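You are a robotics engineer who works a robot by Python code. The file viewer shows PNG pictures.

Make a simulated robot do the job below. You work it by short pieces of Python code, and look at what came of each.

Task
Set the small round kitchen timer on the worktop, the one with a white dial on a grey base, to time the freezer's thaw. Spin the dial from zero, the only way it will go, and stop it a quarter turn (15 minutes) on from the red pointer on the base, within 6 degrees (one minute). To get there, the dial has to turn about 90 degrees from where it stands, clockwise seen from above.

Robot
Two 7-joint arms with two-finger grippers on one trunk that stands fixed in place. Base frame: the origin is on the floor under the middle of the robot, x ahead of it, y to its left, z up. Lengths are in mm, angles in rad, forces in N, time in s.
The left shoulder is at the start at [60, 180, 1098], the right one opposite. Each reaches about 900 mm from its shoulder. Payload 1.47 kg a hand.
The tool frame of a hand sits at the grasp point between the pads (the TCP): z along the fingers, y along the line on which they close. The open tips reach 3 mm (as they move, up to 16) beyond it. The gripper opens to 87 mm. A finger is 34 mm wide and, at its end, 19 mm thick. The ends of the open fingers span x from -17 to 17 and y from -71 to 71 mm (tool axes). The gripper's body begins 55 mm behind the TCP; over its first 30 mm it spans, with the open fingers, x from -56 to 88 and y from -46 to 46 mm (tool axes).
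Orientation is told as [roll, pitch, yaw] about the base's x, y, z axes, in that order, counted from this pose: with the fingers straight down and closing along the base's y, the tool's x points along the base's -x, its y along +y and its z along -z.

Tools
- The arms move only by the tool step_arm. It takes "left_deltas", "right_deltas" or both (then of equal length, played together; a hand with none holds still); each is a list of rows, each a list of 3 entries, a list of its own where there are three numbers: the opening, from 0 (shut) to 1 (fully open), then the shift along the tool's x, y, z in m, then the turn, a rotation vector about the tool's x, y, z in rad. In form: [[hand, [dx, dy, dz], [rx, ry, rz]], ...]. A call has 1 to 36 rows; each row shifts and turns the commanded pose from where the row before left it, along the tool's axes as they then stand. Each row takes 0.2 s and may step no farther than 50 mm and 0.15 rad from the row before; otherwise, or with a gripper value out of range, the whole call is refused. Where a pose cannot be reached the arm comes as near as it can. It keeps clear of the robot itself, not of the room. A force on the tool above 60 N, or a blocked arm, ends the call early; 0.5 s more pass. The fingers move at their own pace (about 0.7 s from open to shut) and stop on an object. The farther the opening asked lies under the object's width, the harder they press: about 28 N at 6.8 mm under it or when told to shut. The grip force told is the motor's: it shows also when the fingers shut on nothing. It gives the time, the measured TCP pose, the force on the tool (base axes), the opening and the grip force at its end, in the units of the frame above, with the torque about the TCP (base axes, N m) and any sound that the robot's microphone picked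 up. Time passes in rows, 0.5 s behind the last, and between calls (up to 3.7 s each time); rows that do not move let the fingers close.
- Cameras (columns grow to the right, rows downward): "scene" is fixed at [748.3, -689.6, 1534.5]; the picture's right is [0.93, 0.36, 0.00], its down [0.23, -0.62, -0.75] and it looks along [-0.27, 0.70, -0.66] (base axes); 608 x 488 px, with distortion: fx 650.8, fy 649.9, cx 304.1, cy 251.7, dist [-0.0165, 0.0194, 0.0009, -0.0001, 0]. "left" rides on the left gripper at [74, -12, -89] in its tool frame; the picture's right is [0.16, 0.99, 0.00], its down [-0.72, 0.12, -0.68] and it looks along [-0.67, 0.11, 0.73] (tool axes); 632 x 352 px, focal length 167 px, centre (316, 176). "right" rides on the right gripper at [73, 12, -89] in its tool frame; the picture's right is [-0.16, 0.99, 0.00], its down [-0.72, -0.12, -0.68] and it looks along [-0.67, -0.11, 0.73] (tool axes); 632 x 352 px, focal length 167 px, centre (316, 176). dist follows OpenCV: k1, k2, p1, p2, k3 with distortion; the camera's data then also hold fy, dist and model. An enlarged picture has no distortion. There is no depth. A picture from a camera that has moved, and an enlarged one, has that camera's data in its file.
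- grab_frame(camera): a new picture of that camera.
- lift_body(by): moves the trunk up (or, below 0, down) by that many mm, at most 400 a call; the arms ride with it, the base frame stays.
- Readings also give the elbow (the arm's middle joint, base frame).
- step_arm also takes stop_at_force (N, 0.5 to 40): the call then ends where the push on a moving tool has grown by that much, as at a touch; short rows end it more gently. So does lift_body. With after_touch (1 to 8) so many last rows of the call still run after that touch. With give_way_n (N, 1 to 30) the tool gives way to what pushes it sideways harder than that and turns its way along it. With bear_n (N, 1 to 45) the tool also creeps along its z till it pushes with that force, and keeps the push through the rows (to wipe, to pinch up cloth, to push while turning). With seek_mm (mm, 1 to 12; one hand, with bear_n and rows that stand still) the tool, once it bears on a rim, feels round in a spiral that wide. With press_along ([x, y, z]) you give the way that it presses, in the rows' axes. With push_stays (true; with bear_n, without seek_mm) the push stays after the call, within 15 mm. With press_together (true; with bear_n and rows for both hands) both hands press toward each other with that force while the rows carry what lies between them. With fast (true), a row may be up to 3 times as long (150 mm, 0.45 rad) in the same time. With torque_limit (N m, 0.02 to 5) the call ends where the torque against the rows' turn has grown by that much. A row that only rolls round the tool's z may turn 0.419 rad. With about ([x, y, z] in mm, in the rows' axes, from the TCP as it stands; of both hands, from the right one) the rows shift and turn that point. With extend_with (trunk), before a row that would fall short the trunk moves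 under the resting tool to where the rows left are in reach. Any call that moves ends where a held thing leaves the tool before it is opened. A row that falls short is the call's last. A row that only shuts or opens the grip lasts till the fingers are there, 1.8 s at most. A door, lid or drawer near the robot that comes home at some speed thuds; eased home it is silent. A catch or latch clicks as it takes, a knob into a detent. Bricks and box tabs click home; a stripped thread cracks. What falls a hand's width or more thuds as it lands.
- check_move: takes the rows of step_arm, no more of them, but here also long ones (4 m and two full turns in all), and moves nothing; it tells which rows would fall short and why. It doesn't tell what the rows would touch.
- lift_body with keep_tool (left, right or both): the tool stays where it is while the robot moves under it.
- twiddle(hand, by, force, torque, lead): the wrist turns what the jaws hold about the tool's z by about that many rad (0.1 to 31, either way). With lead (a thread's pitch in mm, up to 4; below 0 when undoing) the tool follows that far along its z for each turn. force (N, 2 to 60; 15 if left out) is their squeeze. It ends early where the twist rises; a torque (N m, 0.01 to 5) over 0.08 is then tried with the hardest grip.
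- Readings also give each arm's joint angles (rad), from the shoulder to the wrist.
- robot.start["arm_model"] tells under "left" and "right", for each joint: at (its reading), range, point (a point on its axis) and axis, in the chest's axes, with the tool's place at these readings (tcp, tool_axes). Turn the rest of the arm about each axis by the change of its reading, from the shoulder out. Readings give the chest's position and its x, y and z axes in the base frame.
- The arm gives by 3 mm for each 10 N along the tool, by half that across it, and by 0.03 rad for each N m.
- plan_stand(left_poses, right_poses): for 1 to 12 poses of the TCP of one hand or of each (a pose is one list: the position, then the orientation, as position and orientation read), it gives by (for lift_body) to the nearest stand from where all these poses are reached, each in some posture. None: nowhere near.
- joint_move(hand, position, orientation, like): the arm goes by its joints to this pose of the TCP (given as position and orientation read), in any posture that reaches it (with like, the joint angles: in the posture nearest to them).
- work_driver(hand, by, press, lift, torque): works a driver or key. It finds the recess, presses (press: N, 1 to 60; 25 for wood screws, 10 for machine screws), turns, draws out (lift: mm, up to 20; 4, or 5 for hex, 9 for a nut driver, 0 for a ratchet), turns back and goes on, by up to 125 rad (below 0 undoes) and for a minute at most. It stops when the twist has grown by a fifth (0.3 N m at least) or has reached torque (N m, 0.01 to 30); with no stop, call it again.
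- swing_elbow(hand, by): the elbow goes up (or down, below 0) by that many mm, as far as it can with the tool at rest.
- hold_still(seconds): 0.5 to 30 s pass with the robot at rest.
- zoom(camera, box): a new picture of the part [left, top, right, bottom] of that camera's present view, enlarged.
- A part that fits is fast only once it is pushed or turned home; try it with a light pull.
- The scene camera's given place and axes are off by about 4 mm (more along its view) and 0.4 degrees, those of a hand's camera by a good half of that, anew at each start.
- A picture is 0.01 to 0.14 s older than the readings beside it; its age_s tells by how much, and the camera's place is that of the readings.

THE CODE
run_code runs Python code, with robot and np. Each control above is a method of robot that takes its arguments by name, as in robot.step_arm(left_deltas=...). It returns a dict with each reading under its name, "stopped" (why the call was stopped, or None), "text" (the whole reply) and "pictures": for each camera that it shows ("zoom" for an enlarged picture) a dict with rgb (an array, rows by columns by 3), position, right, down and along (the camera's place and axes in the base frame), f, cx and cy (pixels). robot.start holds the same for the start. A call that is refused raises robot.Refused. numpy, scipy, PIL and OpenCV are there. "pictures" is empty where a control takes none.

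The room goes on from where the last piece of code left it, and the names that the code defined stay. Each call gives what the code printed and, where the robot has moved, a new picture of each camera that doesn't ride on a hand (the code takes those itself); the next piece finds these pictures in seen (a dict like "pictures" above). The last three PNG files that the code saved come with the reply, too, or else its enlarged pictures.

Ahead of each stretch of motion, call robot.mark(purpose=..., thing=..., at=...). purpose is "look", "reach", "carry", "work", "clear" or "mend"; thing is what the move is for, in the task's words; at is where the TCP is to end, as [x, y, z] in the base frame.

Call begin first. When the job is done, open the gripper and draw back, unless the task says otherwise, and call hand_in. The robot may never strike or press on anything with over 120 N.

Request:
begin()

```text
The code runs in /workdir/runs/start0.
t: 0.0
left_position: [529.1, 86.7, 1192.8]
left_orientation: [0.001, 0.0, 0.001]
left_ft_force: [-0.2, 0.8, -0.5]
left_ft_torque: [-0.02, 0.03, 0.01]
left_gripper_width: 86.6
left_gripper_force: 0.0
left_joint angles: [-0.37, 0.403, 0.009, 1.527, -0.335, 1.358, 0.475]
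left_elbow: [225.5, 230.2, 1419.0]
right_position: [531.6, -407.0, 1099.6]
right_orientation: [0.001, 0.001, 0.0]
right_ft_force: [0.1, -1.1, -0.3]
right_ft_torque: [0.02, 0.01, 0.0]
right_gripper_width: 86.8
right_gripper_force: 0.0
right_joint angles: [0.188, 0.361, -0.155, 1.527, -0.302, 1.157, -0.222]
right_elbow: [218.5, -325.8, 1394.5]
trunk travel left (down, up): [-98.0, 132.0]
chest position: [29.9, 0.4, 1098.9]
chest axes: [[1.0, 0.0, 0.0], [0.0, 1.0, 0.0], [0.0, 0.0, 1.0]]
at 0 s; pictures: scene
```

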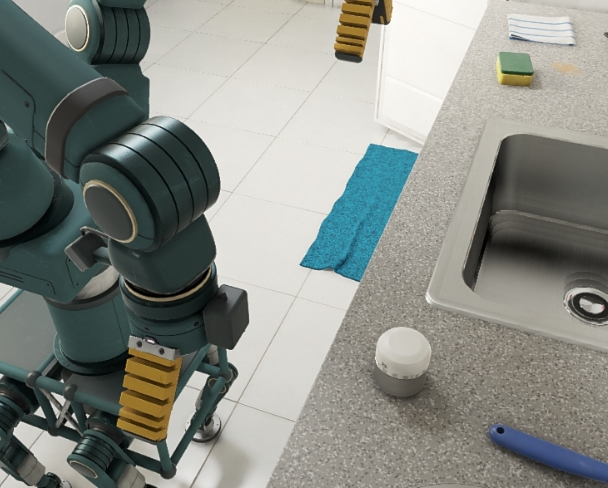

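```python
from PIL import Image
import json
print({k:v for k,v in robot.start.items() if k not in ('pictures','text')})
z=robot.zoom(camera='scene',box=[352,312,452,412])
print(z['text'])
pz=z['pictures']['zoom']
print({k:v for k,v in pz.items() if k!='rgb'}, pz['rgb'].shape)
Image.fromarray(pz['rgb']).save('z0.png')
r=robot.grab_frame(camera='right'); pr=r['pictures']['right']
print({k:v for k,v in pr.items() if k!='rgb'})
Image.fromarray(pr['rgb']).save('r0.png')
l=robot.grab_frame(camera='left'); pl=l['pictures']['left']
Image.fromarray(pl['rgb']).save('l0.png')
```

```text
{'stopped': None, 't': 0.0, 'left_position': [529.1, 86.7, 1192.8], 'left_orientation': [0.001, 0.0, 0.001], 'left_ft_force': [-0.2, 0.8, -0.5], 'left_ft_torque': [-0.02, 0.03, 0.01], 'left_gripper_width': 86.6, 'left_gripper_force': 0.0, 'left_joint angles': [-0.37, 0.403, 0.009, 1.527, -0.335, 1.358, 0.475], 'left_elbow': [225.5, 230.2, 1419.0], 'right_position': [531.6, -407.0, 1099.6], 'right_orientation': [0.001, 0.001, 0.0], 'right_ft_force': [0.1, -1.1, -0.3], 'right_ft_torque': [0.02, 0.01, 0.0], 'right_gripper_width': 86.8, 'right_gripper_force': 0.0, 'right_joint angles': [0.188, 0.361, -0.155, 1.527, -0.302, 1.157, -0.222], 'right_elbow': [218.5, -325.8, 1394.5], 'trunk travel left (down, up)': [-98.0, 132.0], 'chest position': [29.9, 0.4, 1098.9], 'chest axes': [[1.0, 0.0, 0.0], [0.0, 1.0, 0.0], [0.0, 0.0, 1.0]], 'arm_model': {'left': {'at': [-0.37071, 0.40282, 0.00873, 1.52769, -0.33563, 1.35752, 0.47473], 'range': [[-2.25147, 2.25147], [-1.46608, 2.05949], [-2.56563, 2.56563], [0.03491, 2.56563], [-2.86234, 2.86234], [-2.00713, 2.00713], [-3.00197, 3.00197]], 'point': [[30.0, 122.9, -155.6], [30.0, 179.7, 0.0], [69.9, 199.6, 99.7], [195.1, 228.9, 322.9], [300.9, 188.4, 334.7], [499.5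, 86.3, 286.4], [499.5, 86.3, 216.4]], 'axis': [[0.0, 0.3429, 0.9394], [0.3622, 0.8756, -0.3196], [-0.3655, -0.182, -0.9129], [0.3696, 0.8717, -0.3218], [-0.8693, 0.4467, 0.2117], [0.4571, 0.8894, 0.0], [0.0, 0.0, 1.0]], 'slides': [False, False, False, False, False, False, False], 'tcp': [499.5, 86.3, 94.0], 'tool_axes': [[-1.0, -0.0001, 0.0], [-0.0001, 1.0, 0.0001], [0.0, 0.0, -1.0]]}, 'right': {'at': [0.18815, 0.36146, -0.15464, 1.52699, -0.30194, 1.15785, -0.22148], 'range': [[-2.25147, 2.25147], [-1.46608, 2.05949], [-2.56563, 2.56563], [0.03491, 2.56563], [-2.86234, 2.86234], [-2.00713, 2.00713], [-3.00197, 3.00197]], 'point': [[30.0, -122.9, -155.6], [30.0, -179.7, 0.0], [67.9, -221.5, 93.5], [189.4, -326.0, 295.1], [297.1, -361.7, 284.8], [501.2, -407.6, 193.1], [501.2, -407.6, 123.1]], 'axis': [[0.0, 0.3429, -0.9394], [0.187, 0.9228, 0.3369], [0.3473, -0.3829, 0.856], [0.3262, 0.9052, 0.2725], [0.8936, -0.2012, -0.4013], [0.2198, 0.9756, 0.0002], [0.0001, 0.0002, -1.0]], 'slides': [False, False, False, False, False, False, False], 'tcp': [501.3, -407.6, 0.7], 'tool_axes': [[-1.0, 0.0, -0.0001], [0.0, 1.0, 0.0002], [0.0001, 0.0002, -1.0]]}}}
4.85 times; it has an f, cx and cy of its own
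{'position': array([ 748.3, -689.6, 1534.5]), 'right': array([0.9348, 0.3551, 0.    ]), 'down': array([ 0.2342, -0.6165, -0.7518]), 'along': array([-0.2669,  0.7028, -0.6594]), 'f': 3156.1, 'cx': -171.4, 'cy': -292.8, 'age_s': 0.088} (486, 608, 3)
{'position': array([ 458. , -396.5, 1187.9]), 'right': array([1.595e-01, 9.872e-01, 5.000e-04]), 'down': array([ 0.7228, -0.117 ,  0.6811]), 'along': array([ 0.6723, -0.1084, -0.7323]), 'f': 167.3, 'cx': 316.0, 'cy': 176.0, 'age_s': 0.044}
at 0 s; pictures: z0.png, r0.png, l0.png
```

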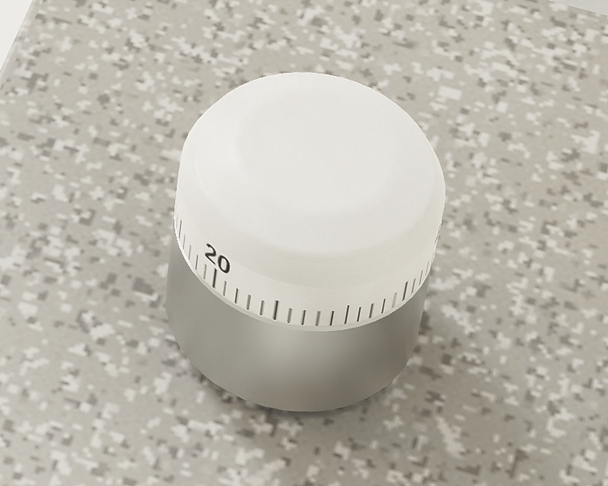

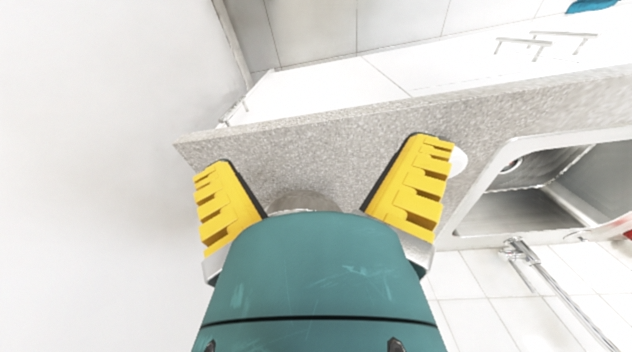

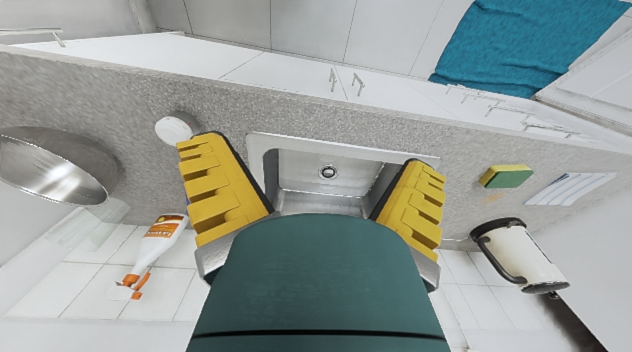

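```python
zl=robot.zoom(camera='left',box=[135,100,215,155])['pictures']['zoom']
Image.fromarray(zl['rgb']).save('zl.png')
print({k:v for k,v in zl.items() if k!='rgb'}, zl['rgb'].shape)
zr=robot.zoom(camera='right',box=[410,130,500,190])['pictures']['zoom']
Image.fromarray(zr['rgb']).save('zr.png')
print({k:v for k,v in zr.items() if k!='rgb'}, zr['rgb'].shape)
zs=robot.zoom(camera='scene',box=[352,322,453,403])['pictures']['zoom']
Image.fromarray(zs['rgb']).resize((1216,976),Image.LANCZOS).save('zs.png')
print({k:v for k,v in zs.items() if k!='rgb'}, zs['rgb'].shape)
```

```text
{'position': array([ 455.3,   74.4, 1281. ]), 'right': array([-1.589e-01,  9.873e-01,  2.000e-04]), 'down': array([0.7231, 0.1161, 0.6809]), 'along': array([ 0.6722,  0.1083, -0.7323]), 'f': 1070.6, 'cx': 1218.4, 'cy': 486.4, 'age_s': 0.044} (352, 632, 3)
{'position': array([ 458. , -396.5, 1187.9]), 'right': array([1.595e-01, 9.872e-01, 5.000e-04]), 'down': array([ 0.7228, -0.117 ,  0.6811]), 'along': array([ 0.6723, -0.1084, -0.7323]), 'f': 981.4, 'cx': -499.5, 'cy': 269.9, 'age_s': 0.044} (352, 632, 3)
{'position': array([ 748.3, -689.6, 1534.5]), 'right': array([0.9348, 0.3551, 0.    ]), 'down': array([ 0.2342, -0.6165, -0.7518]), 'along': array([-0.2669,  0.7028, -0.6594]), 'f': 3894.2, 'cx': -285.5, 'cy': -421.1, 'age_s': 0.088} (486, 608, 3)
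at 0 s; pictures: zl.png, zr.png, zs.png
```

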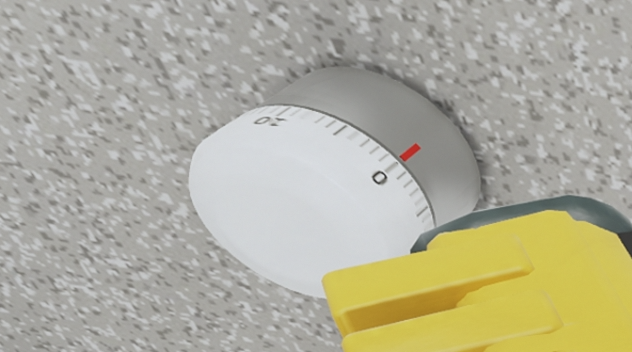

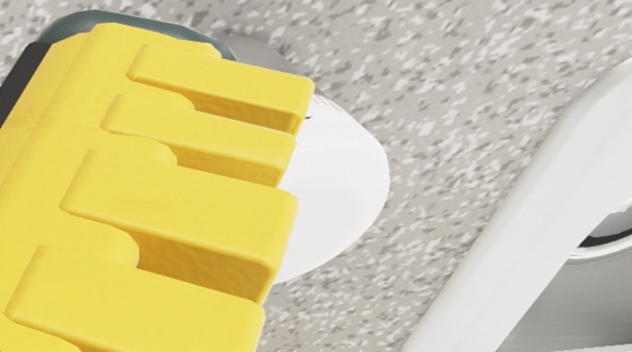

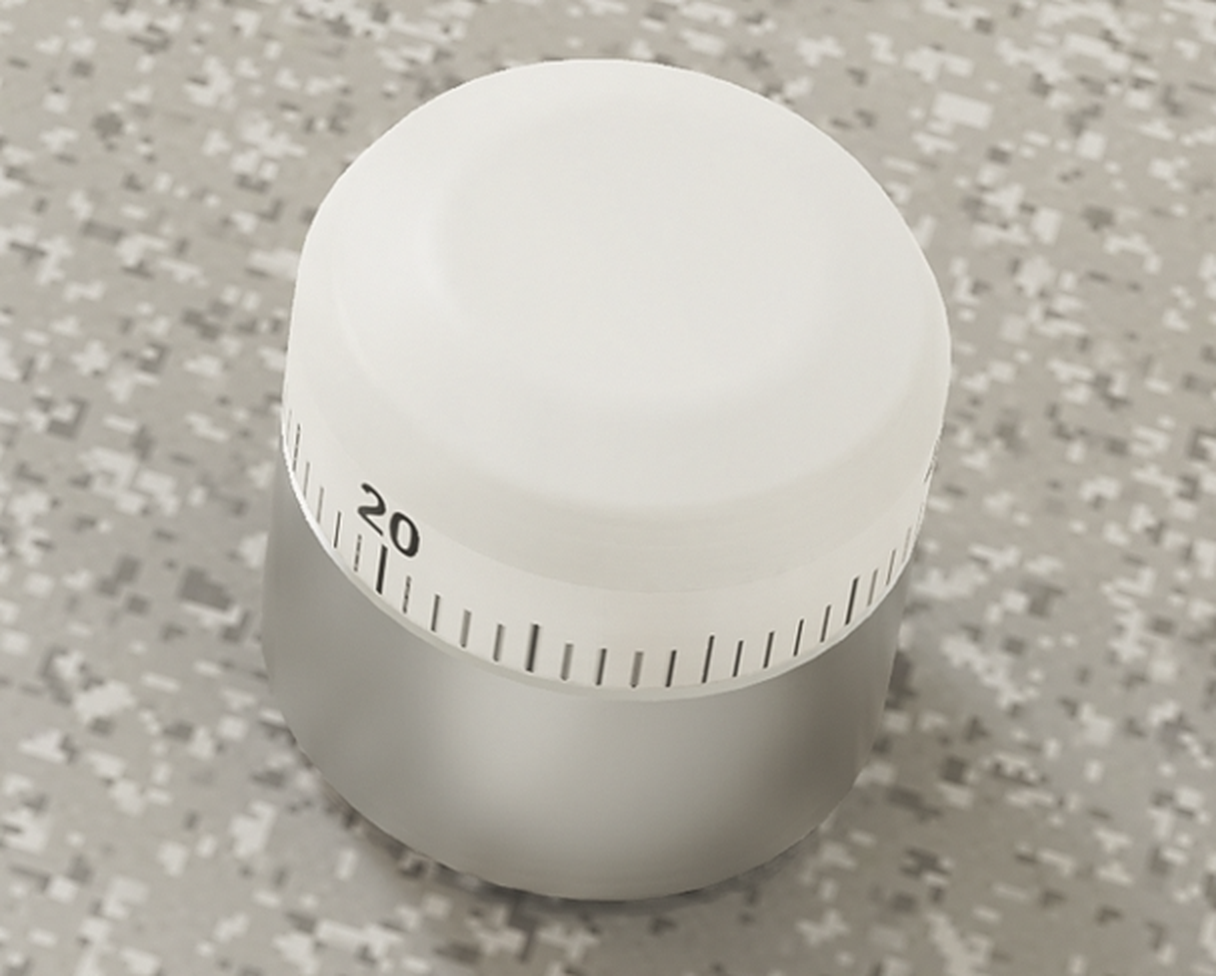

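```python
from scipy.optimize import least_squares
from scipy.spatial.transform import Rotation as Rot
import cv2
def ray(p,u,v):
    d=np.array(p['along'])+np.array(p['right'])*(u-p['cx'])/p['f']+np.array(p['down'])*(v-p['cy'])/p['f']
    return np.array(p['position']),d/np.linalg.norm(d)
def proj(p,X):
    d=np.atleast_2d(X)-p['position']
    return np.stack([p['cx']+p['f']*(d@p['right'])/(d@p['along']),p['cy']+p['f']*(d@p['down'])/(d@p['along'])],1)
def onz(p,u,v,z):
    o,d=ray(p,u,v); return o+d*(z-o[2])/d[2]
Image.fromarray(zl['rgb']).crop((170,40,510,320)).resize((1360,1120),Image.LANCZOS).save('zl4.png')
seam_s=np.array([(300,503),(340,568),(400,625),(500,677),(600,699),(660,701),(750,688),(830,648),(890,590)])/2
bot_s=np.array([(275,705),(310,770),(400,845),(500,887),(600,901),(700,890),(800,843),(860,775)])/2
seam_l=np.array([(250,109),(280,104),(310,108),(340,120),(370,137),(400,161),(420,188),(435,220)])
bot_l=np.array([(310,73),(340,66),(380,72),(420,92),(455,125),(478,170)])
def res(x):
    cx,cy,z0,z1,R0,R1=x
    r=[]
    for p,pts,z,R in((zs,seam_s,z1,R1),(zs,bot_s,z0,R0),(zl,seam_l,z1,R1),(zl,bot_l,z0,R0)):
        for u,v in pts:
            X=onz(p,u,v,z); r.append(np.hypot(X[0]-cx,X[1]-cy)-R)
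    return r
s=least_squares(res,[680,-200,900,930,30,30]); print(s.x,np.round(s.fun,1))
```

```text
[ 680.12003515 -195.24923628  914.15561441  946.85690382   33.22684621
   34.00163576] [-3.3 -2.2 -1.   0.1  0.7  1.   1.3  0.9  0.3 -3.  -1.9 -1.  -0.2  0.3
  0.7  0.8  0.4  1.   1.6  1.8  1.2  0.7  0.1 -1.6 -2.6  0.9  1.6  2.2
  1.8 -0.  -2.7]
at 0 s; pictures: zl4.png
```

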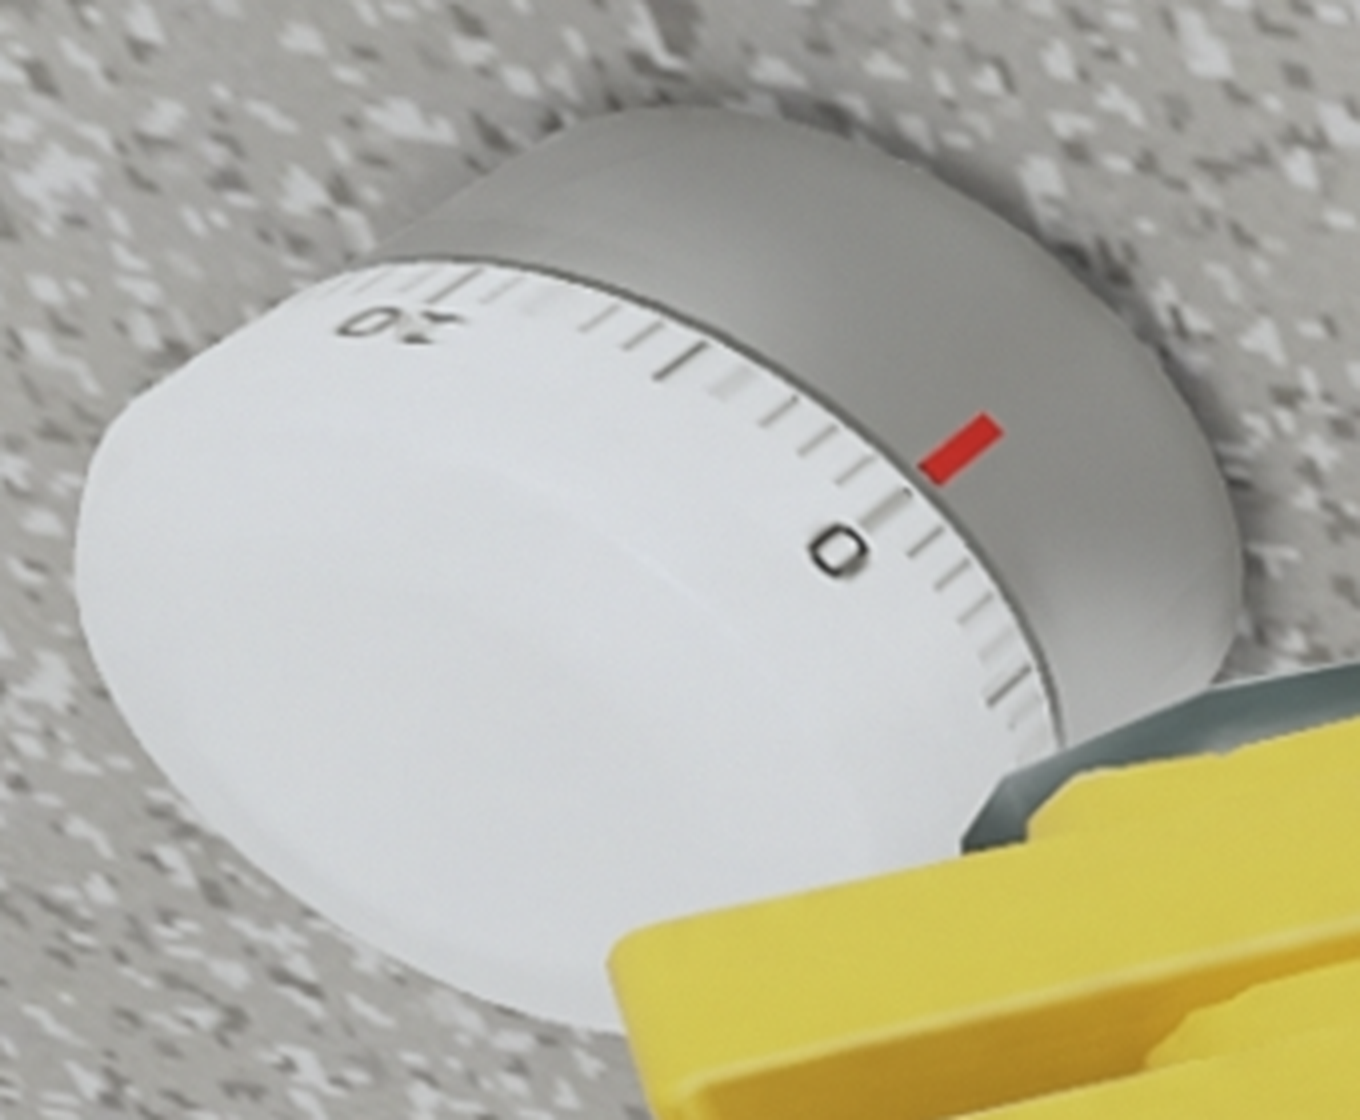

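```python
seam_l=np.array([(390,261),(450,257),(520,265),(600,290),(700,336),(800,393),(880,453),(950,517),(1010,600),(1050,690),(1060,740)])/4+[170,40]
bot_l=np.array([(620,113),(700,106),(780,116),(860,140),(950,184),(1050,250),(1130,328),(1190,410),(1230,500),(1241,570),(1232,640)])/4+[170,40]
def circ(p,pts,z):
    P=np.array([onz(p,u,v,z)[:2] for u,v in pts])
    s=least_squares(lambda x:np.hypot(*(P-x[:2]).T)-x[2],[*P.mean(0),30],x_scale=1)
    A=np.c_[2*P,np.ones(len(P))]; b=(P**2).sum(1); c=np.linalg.lstsq(A,b,rcond=None)[0]
    s=least_squares(lambda x:np.hypot(*(P-x[:2]).T)-x[2],[c[0],c[1],np.sqrt(c[2]+c[0]**2+c[1]**2)])
    return np.round(s.x,1),round(float(np.std(s.fun)),2)
for z in range(890,970,10):
    print(z,'seam',circ(zs,seam_s,z),circ(zl,seam_l,z),'bot',circ(zs,bot_s,z),circ(zl,bot_l,z))
```

```text
890 seam (array([ 676.6, -151.2,   33.6]), 0.09) (array([ 714.1, -241.3,   37.2]), 0.27) bot (array([ 679.9, -178. ,   32.2]), 0.11) (array([ 690.1, -212.3,   32.3]), 0.11)
900 seam (array([ 677.7, -159.6,   33.1]), 0.09) (array([ 707.5, -233.3,   36.2]), 0.26) bot (array([ 680.9, -185.9,   31.7]), 0.11) (array([ 684. , -204.9,   31.5]), 0.11)
910 seam (array([ 678.8, -167.9,   32.6]), 0.08) (array([ 700.9, -225.2,   35.3]), 0.25) bot (array([ 682. , -193.8,   31.2]), 0.1) (array([ 678. , -197.6,   30.7]), 0.1)
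920 seam (array([ 679.9, -176.3,   32.1]), 0.08) (array([ 694.3, -217.1,   34.3]), 0.25) bot (array([ 683. , -201.8,   30.7]), 0.1) (array([ 672. , -190.3,   29.8]), 0.1)
930 seam (array([ 681. , -184.6,   31.6]), 0.08) (array([ 687.7, -209. ,   33.4]), 0.24) bot (array([ 684.1, -209.7,   30.2]), 0.1) (array([ 666. , -182.9,   29. ]), 0.1)
940 seam (array([ 682.1, -193. ,   31. ]), 0.08) (array([ 681. , -201. ,   32.4]), 0.23) bot (array([ 685.2, -217.6,   29.7]), 0.1) (array([ 660. , -175.6,   28.2]), 0.1)
950 seam (array([ 683.3, -201.4,   30.5]), 0.08) (array([ 674.4, -192.9,   31.5]), 0.23) bot (array([ 686.2, -225.6,   29.2]), 0.1) (array([ 654. , -168.3,   27.4]), 0.09)
960 seam (array([ 684.4, -209.7,   30. ]), 0.08) (array([ 667.8, -184.8,   30.5]), 0.22) bot (array([ 687.3, -233.5,   28.7]), 0.1) (array([ 648. , -160.9,   26.5]), 0.09)
at 0 s; pictures: none, as the robot has not moved
```

```python
c_s,_=circ(zs,seam_s,944); c_l,_=circ(zl,seam_l,944); print(c_s,c_l)
sh=np.array([(310,228),(350,165),(420,105),(500,72),(600,58),(700,70),(800,117),(880,188),(935,280)])/2
for z in (960,963,966,969,972,975): print(z,circ(zs,sh,z), np.round(onz(zs,635/2,245/2,z),1))
def az(p,u,v,z,c):
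    X=onz(p,u,v,z); return np.degrees(np.arctan2(X[1]-c[1],X[0]-c[0]))%360, np.hypot(X[0]-c[0],X[1]-c[1])
print('pointer',az(zl,170+920/4,40+483/4,944,c_l),'0',az(zl,170+910/4,40+490/4,944,c_l),'5',az(zl,170+704/4,40+343/4,944,c_l))
for n,(u,v) in {20:(379,593),25:(531,671),30:(705,682),35:(847,624)}.items(): print(n,az(zs,u/2,v/2,945,c_s))
R0=np.diag([-1.,1,-1])
def Rof(o): return Rot.from_euler('xyz',o).as_matrix()@R0
def rows_path(p0,Ra,poses,hand):
    rows=[];p=np.array(p0,float);R=Ra
    for i,(q,Q) in enumerate(poses):
        h=hand[i] if np.ndim(hand) else hand
        rows.append([float(h),(R.T@(np.array(q)-p)/1000).tolist(),Rot.from_matrix(R.T@Q).as_rotvec().tolist()])
        p=np.array(q,float);R=Q
    return rows
p0=np.array(robot.start['right_position']);Ra=Rof(robot.start['right_orientation'])
chk=rows_path(p0,Ra,[([681,-197,1015],Rof([0,0,0.6])),([681,-197,960],Rof([0,0,0.6])),([681,-197,960],Rof([0,0,-0.2])),([681,-197,960],Rof([0,0,-1.2]))],1)
print(robot.check_move(right_deltas=chk)['text'])
```

```text
[ 682.6 -196.3   30.8] [ 678.4 -197.7   32. ]
960 (array([ 681.6, -191. ,   30. ]), 0.37) [ 681.1 -184.7  960. ]
963 (array([ 681.9, -193.6,   29.9]), 0.37) [ 681.4 -187.4  963. ]
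966 (array([ 682.3, -196.2,   29.7]), 0.37) [ 681.8 -190.   966. ]
969 (array([ 682.6, -198.8,   29.6]), 0.37) [ 682.1 -192.6  969. ]
972 (array([ 683. , -201.4,   29.4]), 0.36) [ 682.5 -195.3  972. ]
975 (array([ 683.3, -204. ,   29.3]), 0.36) [ 682.8 -197.9  975. ]
pointer (np.float64(122.1322687236456), np.float64(32.56509893565747)) 0 (np.float64(121.91119482228477), np.float64(31.250101991897985)) 5 (np.float64(152.3137871808221), np.float64(31.123031860579964))
20 (np.float64(239.44358830687585), np.float64(30.210552835167874))
25 (np.float64(270.89844921687495), np.float64(29.833542052475043))
30 (np.float64(302.42925776193965), np.float64(29.948260777449352))
35 (np.float64(332.8008121013115), np.float64(30.327164947607713))
every row is in reach
at 0 s; pictures: scene
```

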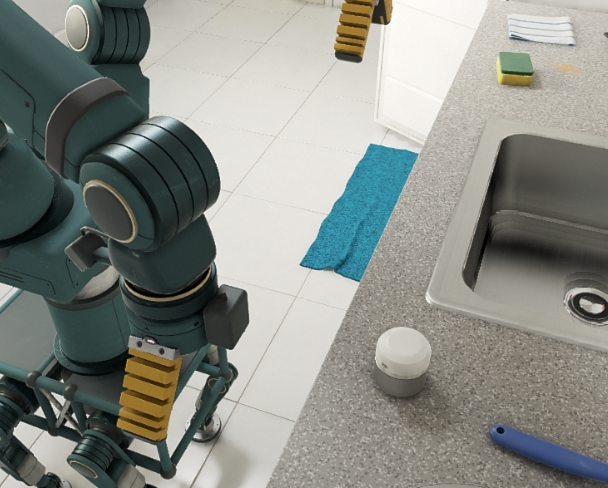

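```python
def ease(n):
    t=np.arange(1,n+1)/n; return 3*t**2-2*t**3
goal=np.array([681,-197,1005.])
ctrl=np.array([670,-212,1075.])
poses=[((1-s)**2*p0+2*s*(1-s)*ctrl+s*s*goal,Rof([0,0,0])) for s in ease(12)]
rows=rows_path(p0,Ra,poses,1)
print([round(np.linalg.norm(r[1])*1000) for r in rows])
robot.mark(purpose='reach',thing='white dial of the kitchen timer',at=[681,-197,960])
r=robot.step_arm(right_deltas=rows); print(r['text'])
pr=robot.grab_frame(camera='right')['pictures']['right']
Image.fromarray(pr['rgb']).save('r1.png')
uv=proj(pr,[681,-197,944])[0]; print(uv)
zr1=robot.zoom(camera='right',box=[int(uv[0]-72),int(uv[1]-40),int(uv[0]+72),int(uv[1]+40)])['pictures']['zoom']
Image.fromarray(zr1['rgb']).resize((1264,704),Image.LANCZOS).save('zr1.png')
```

```text
[9, 25, 35, 40, 41, 37, 31, 24, 18, 13, 8, 3]
t: 2.8
left_position: [529.1, 86.8, 1192.8]
left_orientation: [0.001, 0.0, 0.001]
left_ft_force: [0.3, 0.9, 0.1]
left_ft_torque: [0.02, 0.0, 0.01]
left_gripper_width: 86.6
left_gripper_force: 0.0
left_joint angles: [-0.37, 0.403, 0.009, 1.527, -0.335, 1.358, 0.475]
left_elbow: [225.5, 230.2, 1419.0]
right_position: [681.6, -197.4, 1004.8]
right_orientation: [0.001, 0.001, 0.0]
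right_ft_force: [-0.2, -0.1, 0.5]
right_ft_torque: [-0.05, -0.06, -0.01]
right_gripper_width: 86.8
right_gripper_force: 0.0
right_joint angles: [-0.079, 0.866, -0.096, 1.147, -0.304, 1.155, 0.143]
right_elbow: [359.7, -233.3, 1297.3]
right joints allow a turn about the tool's z of: [3.491, -3.491]
trunk travel left (down, up): [-98.0, 132.0]
chest position: [29.9, 0.5, 1098.9]
chest axes: [[1.0, 0.0, 0.0], [0.0, 1.0, -0.0001], [0.0, 0.0001, 1.0]]
[315.31291439 126.54589216]
at 3 s; pictures: scene, r1.png, zr1.png
```

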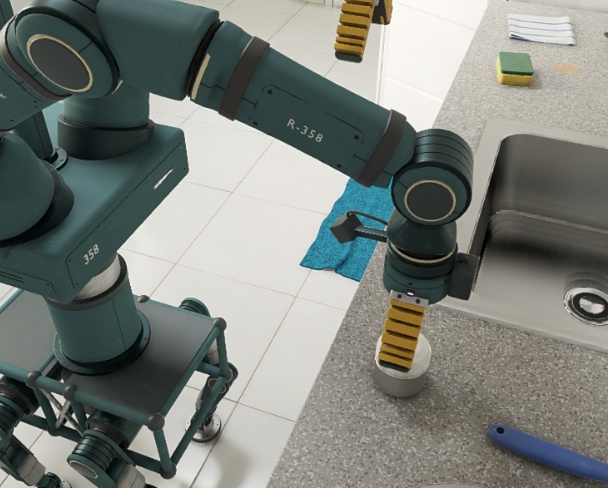

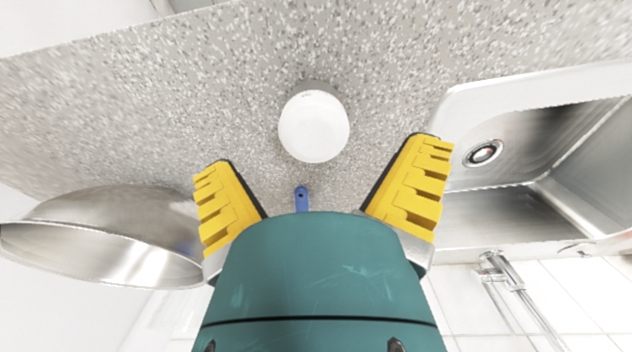

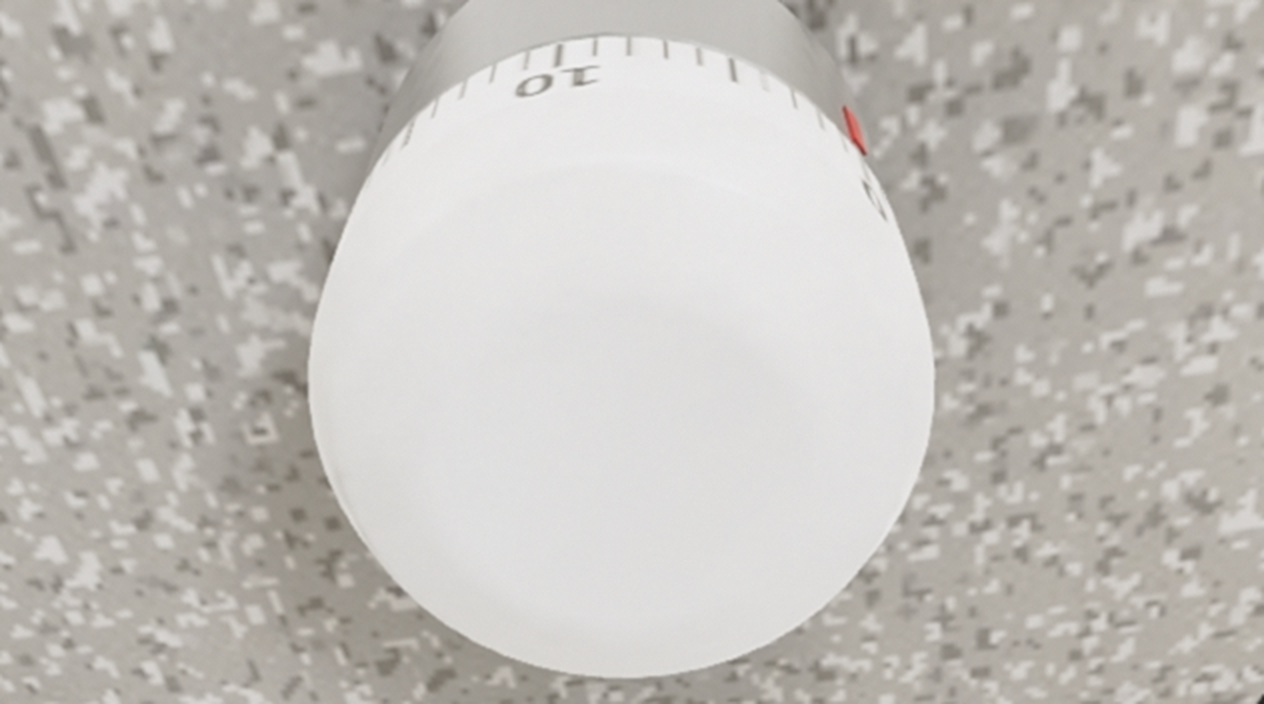

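```python
sh_r=np.array([(309,380),(322,465),(360,540),(420,604),(500,653),(570,673),(630,678),(700,670),(780,636),(850,578),(900,510),(928,440),(935,380)])/2
seam_r=np.array([(400,133),(440,97),(490,66),(550,43),(615,35),(680,42),(740,62),(790,91),(830,123)])/2
for z in (960,963,966,969): print(z,circ(zr1,sh_r,z))
for z in (938,941,944,947): print(z,circ(zr1,seam_r,z))
# check the cameras against the hand itself
zs1=robot.zoom(camera='scene',box=[340,300,466,401])['pictures']['zoom']
zl1=robot.zoom(camera='left',box=[105,100,225,190])['pictures']['zoom']
T=np.array(r['right_position'])
def overlay(p,pts,name,k=2):
    im=cv2.resize(p['rgb'],None,fx=k,fy=k,interpolation=cv2.INTER_CUBIC)
    for u,v in proj(p,np.array(pts)): cv2.circle(im,(int(round(u*k)),int(round(v*k))),3,(255,0,255),-1)
    Image.fromarray(im).save(name)
pts=[T+[sx*17,y,-3] for sx in(-1,1) for y in(-62.4,-43.4,43.4,62.4)]
overlay(zs1,pts,'a.png'); overlay(zl1,pts,'b.png'); overlay(pr,pts,'c.png')
```

```text
960 (array([ 681.3, -198.4,   31. ]), 0.33)
963 (array([ 679.6, -198.1,   30.3]), 0.33)
966 (array([ 678. , -197.8,   29.6]), 0.32)
969 (array([ 676.3, -197.5,   28.9]), 0.31)
938 (array([ 681.9, -198.7,   31.7]), 0.07)
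941 (array([ 680.5, -198.4,   31.1]), 0.06)
944 (array([ 679.1, -198.1,   30.5]), 0.06)
947 (array([ 677.7, -197.9,   29.9]), 0.06)
at 3 s; pictures: a.png, b.png, c.png
```

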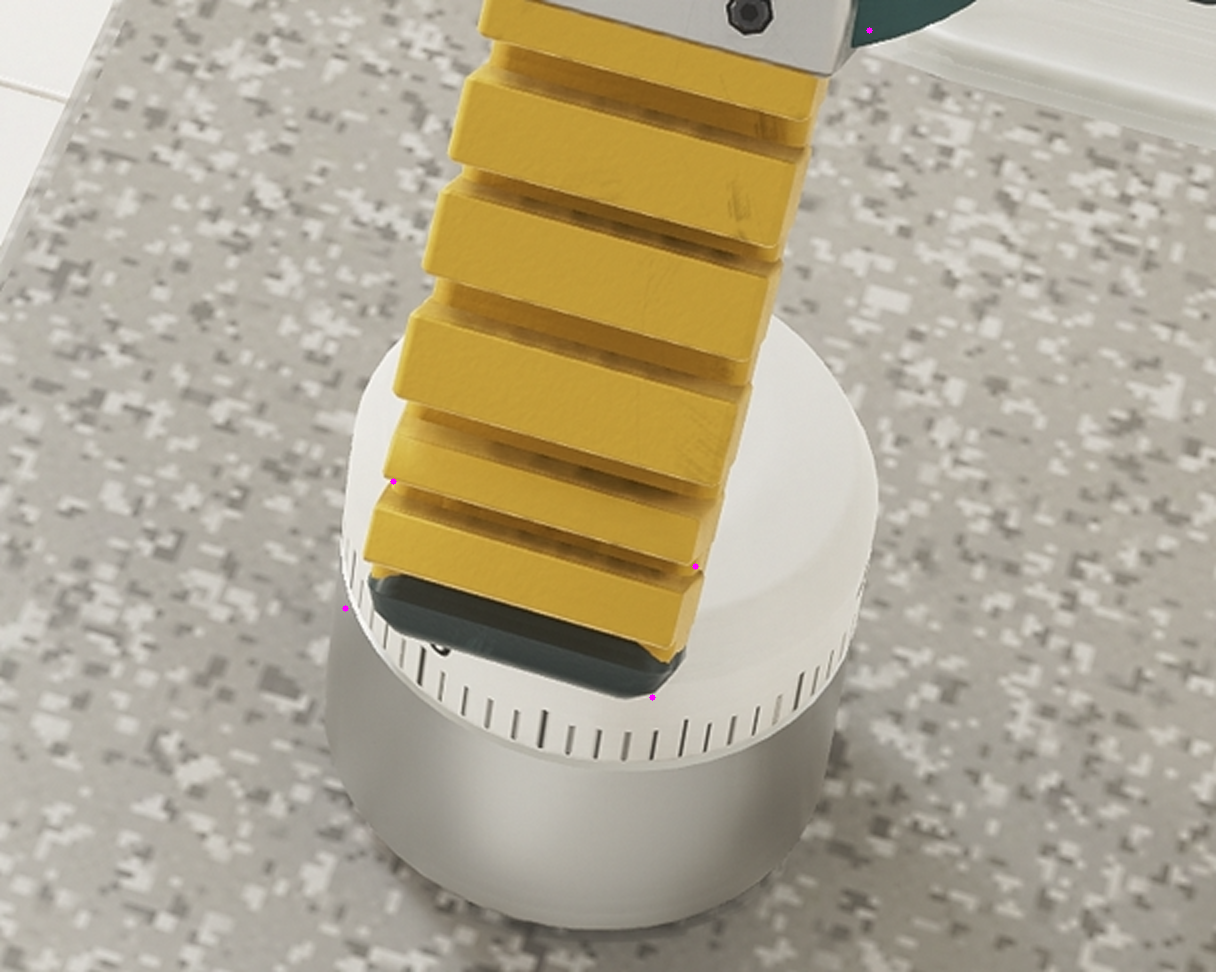

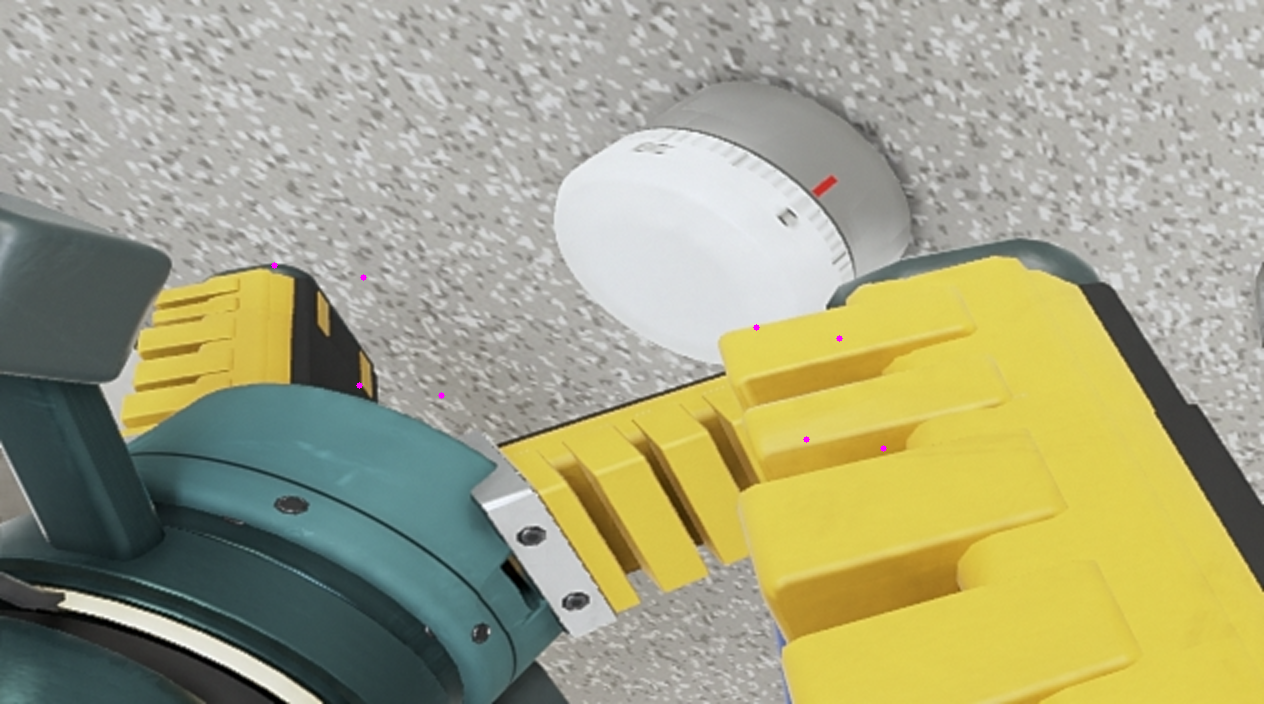

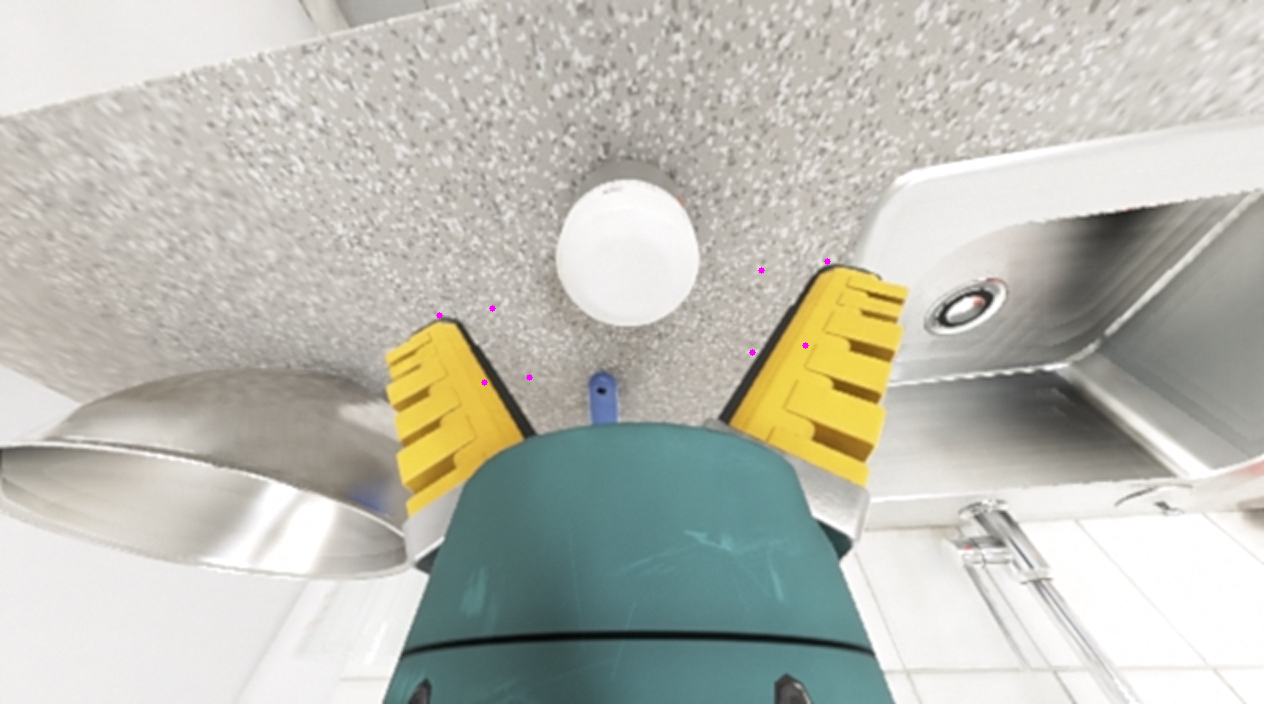

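```python
Rt=Rof(r['right_orientation'])
def onx(p,u,v,xt,T,Rt):
    o,d=ray(p,u,v); o=Rt.T@(o-T); d=Rt.T@d; return np.round(o+d*(xt-o[0])/d[0],1)
for uv in [(718,420),(770,345),(815,277),(835,265),(535,437),(495,375),(460,325),(443,318)]:
    print(uv,onx(pr,uv[0]/2,uv[1]/2,16,T,Rt))
zf=robot.zoom(camera='right',box=[320,120,500,220])['pictures']['zoom']
Image.fromarray(zf['rgb']).resize((1264,704),Image.LANCZOS).save('zf.png')
zg=robot.zoom(camera='scene',box=[310,0,410,80])['pictures']['zoom']
Image.fromarray(zg['rgb']).save('zg.png')
```

```text
(718, 420) [ 16.   20.9 -48.5]
(770, 345) [ 16.   36.8 -28.8]
(815, 277) [16.  56.9 -2.9]
(835, 265) [16.  64.5  2. ]
(535, 437) [ 16.  -17.3 -48.5]
(495, 375) [ 16.  -32.8 -28.3]
(460, 325) [ 16.  -52.7  -3.2]
(443, 318) [ 16.  -61.1   2.3]
at 3 s; pictures: zf.png, zg.png
```

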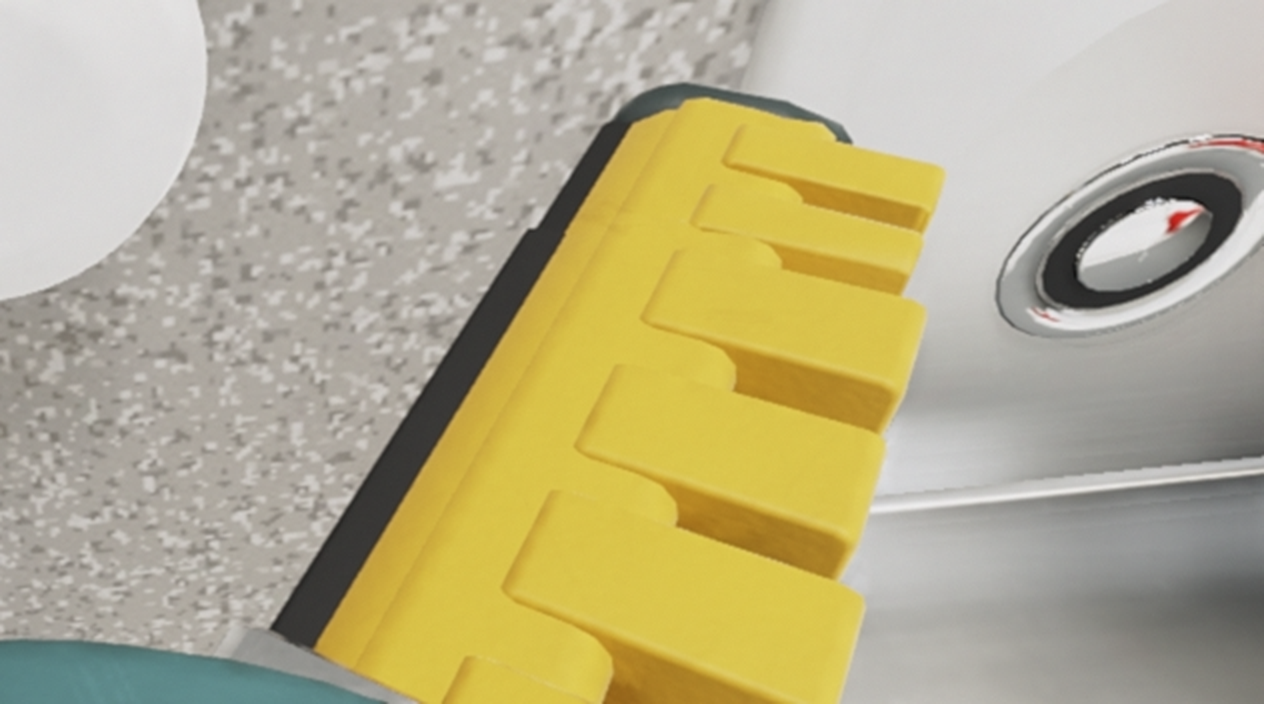

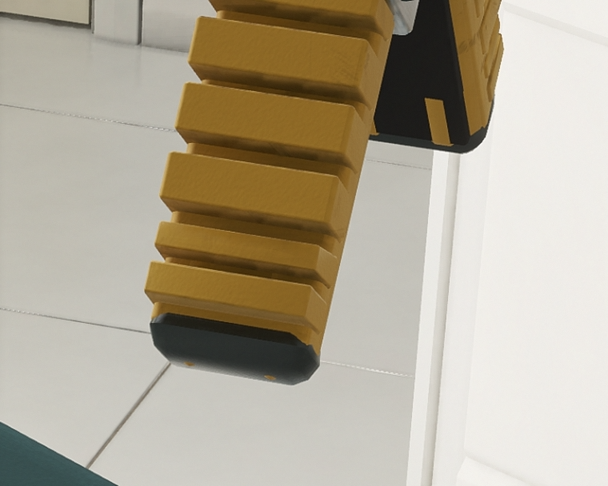

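```python
p1=np.array([681.3,-197.2,1005.]); g=np.array([680.2,-199.7,961.])
poses=[(p1+(g-p1)*s,Rof([0,0,0])) for s in ease(5)]
rows=rows_path(p1,Rof([0,0,0]),poses,[1,0.95,0.9,0.85,0.8])+[[0,[0,0,0],[0,0,0]]]
r=robot.step_arm(right_deltas=rows)
def show(r): print({k:v for k,v in r.items() if k.startswith('right') or k in('t','stopped') or 'sound' in k})
print(r['text'])
def look(tag):
    a=robot.zoom(camera='scene',box=[340,300,466,401])['pictures']['zoom']
    b=robot.zoom(camera='left',box=[135,100,215,155])['pictures']['zoom']
    c=robot.zoom(camera='right',box=[190,85,440,225])['pictures']['zoom']
    for p,n in((a,'s'),(b,'l'),(c,'r')):
        Image.fromarray(cv2.resize(p['rgb'],None,fx=2,fy=2,interpolation=cv2.INTER_CUBIC)).save(f'{n}_{tag}.png')
    return a,b,c
A=look('grip')
```

```text
t: 5.3
left_position: [529.1, 86.7, 1192.8]
left_orientation: [0.001, 0.0, 0.001]
left_ft_force: [0.1, -0.3, -0.6]
left_ft_torque: [0.01, 0.01, -0.04]
left_gripper_width: 86.6
left_gripper_force: 0.0
left_joint angles: [-0.37, 0.403, 0.009, 1.527, -0.335, 1.358, 0.475]
left_elbow: [225.5, 230.2, 1419.0]
right_position: [677.7, -200.5, 960.9]
right_orientation: [0.003, 0.002, 0.0]
right_ft_force: [0.0, 0.5, 0.6]
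right_ft_torque: [0.02, 0.05, 0.0]
right_gripper_width: 58.0
right_gripper_force: 27.2
right_joint angles: [-0.052, 0.908, -0.101, 1.194, -0.307, 1.061, 0.143]
right_elbow: [368.6, -232.1, 1285.8]
right joints allow a turn about the tool's z of: [3.491, -3.491]
trunk travel left (down, up): [-98.0, 132.0]
chest position: [29.9, 0.4, 1098.9]
chest axes: [[1.0, 0.0, 0.0], [0.0, 1.0, 0.0], [0.0, 0.0, 1.0]]
at 5 s; pictures: scene, s_grip.png, l_grip.png, r_grip.png
```

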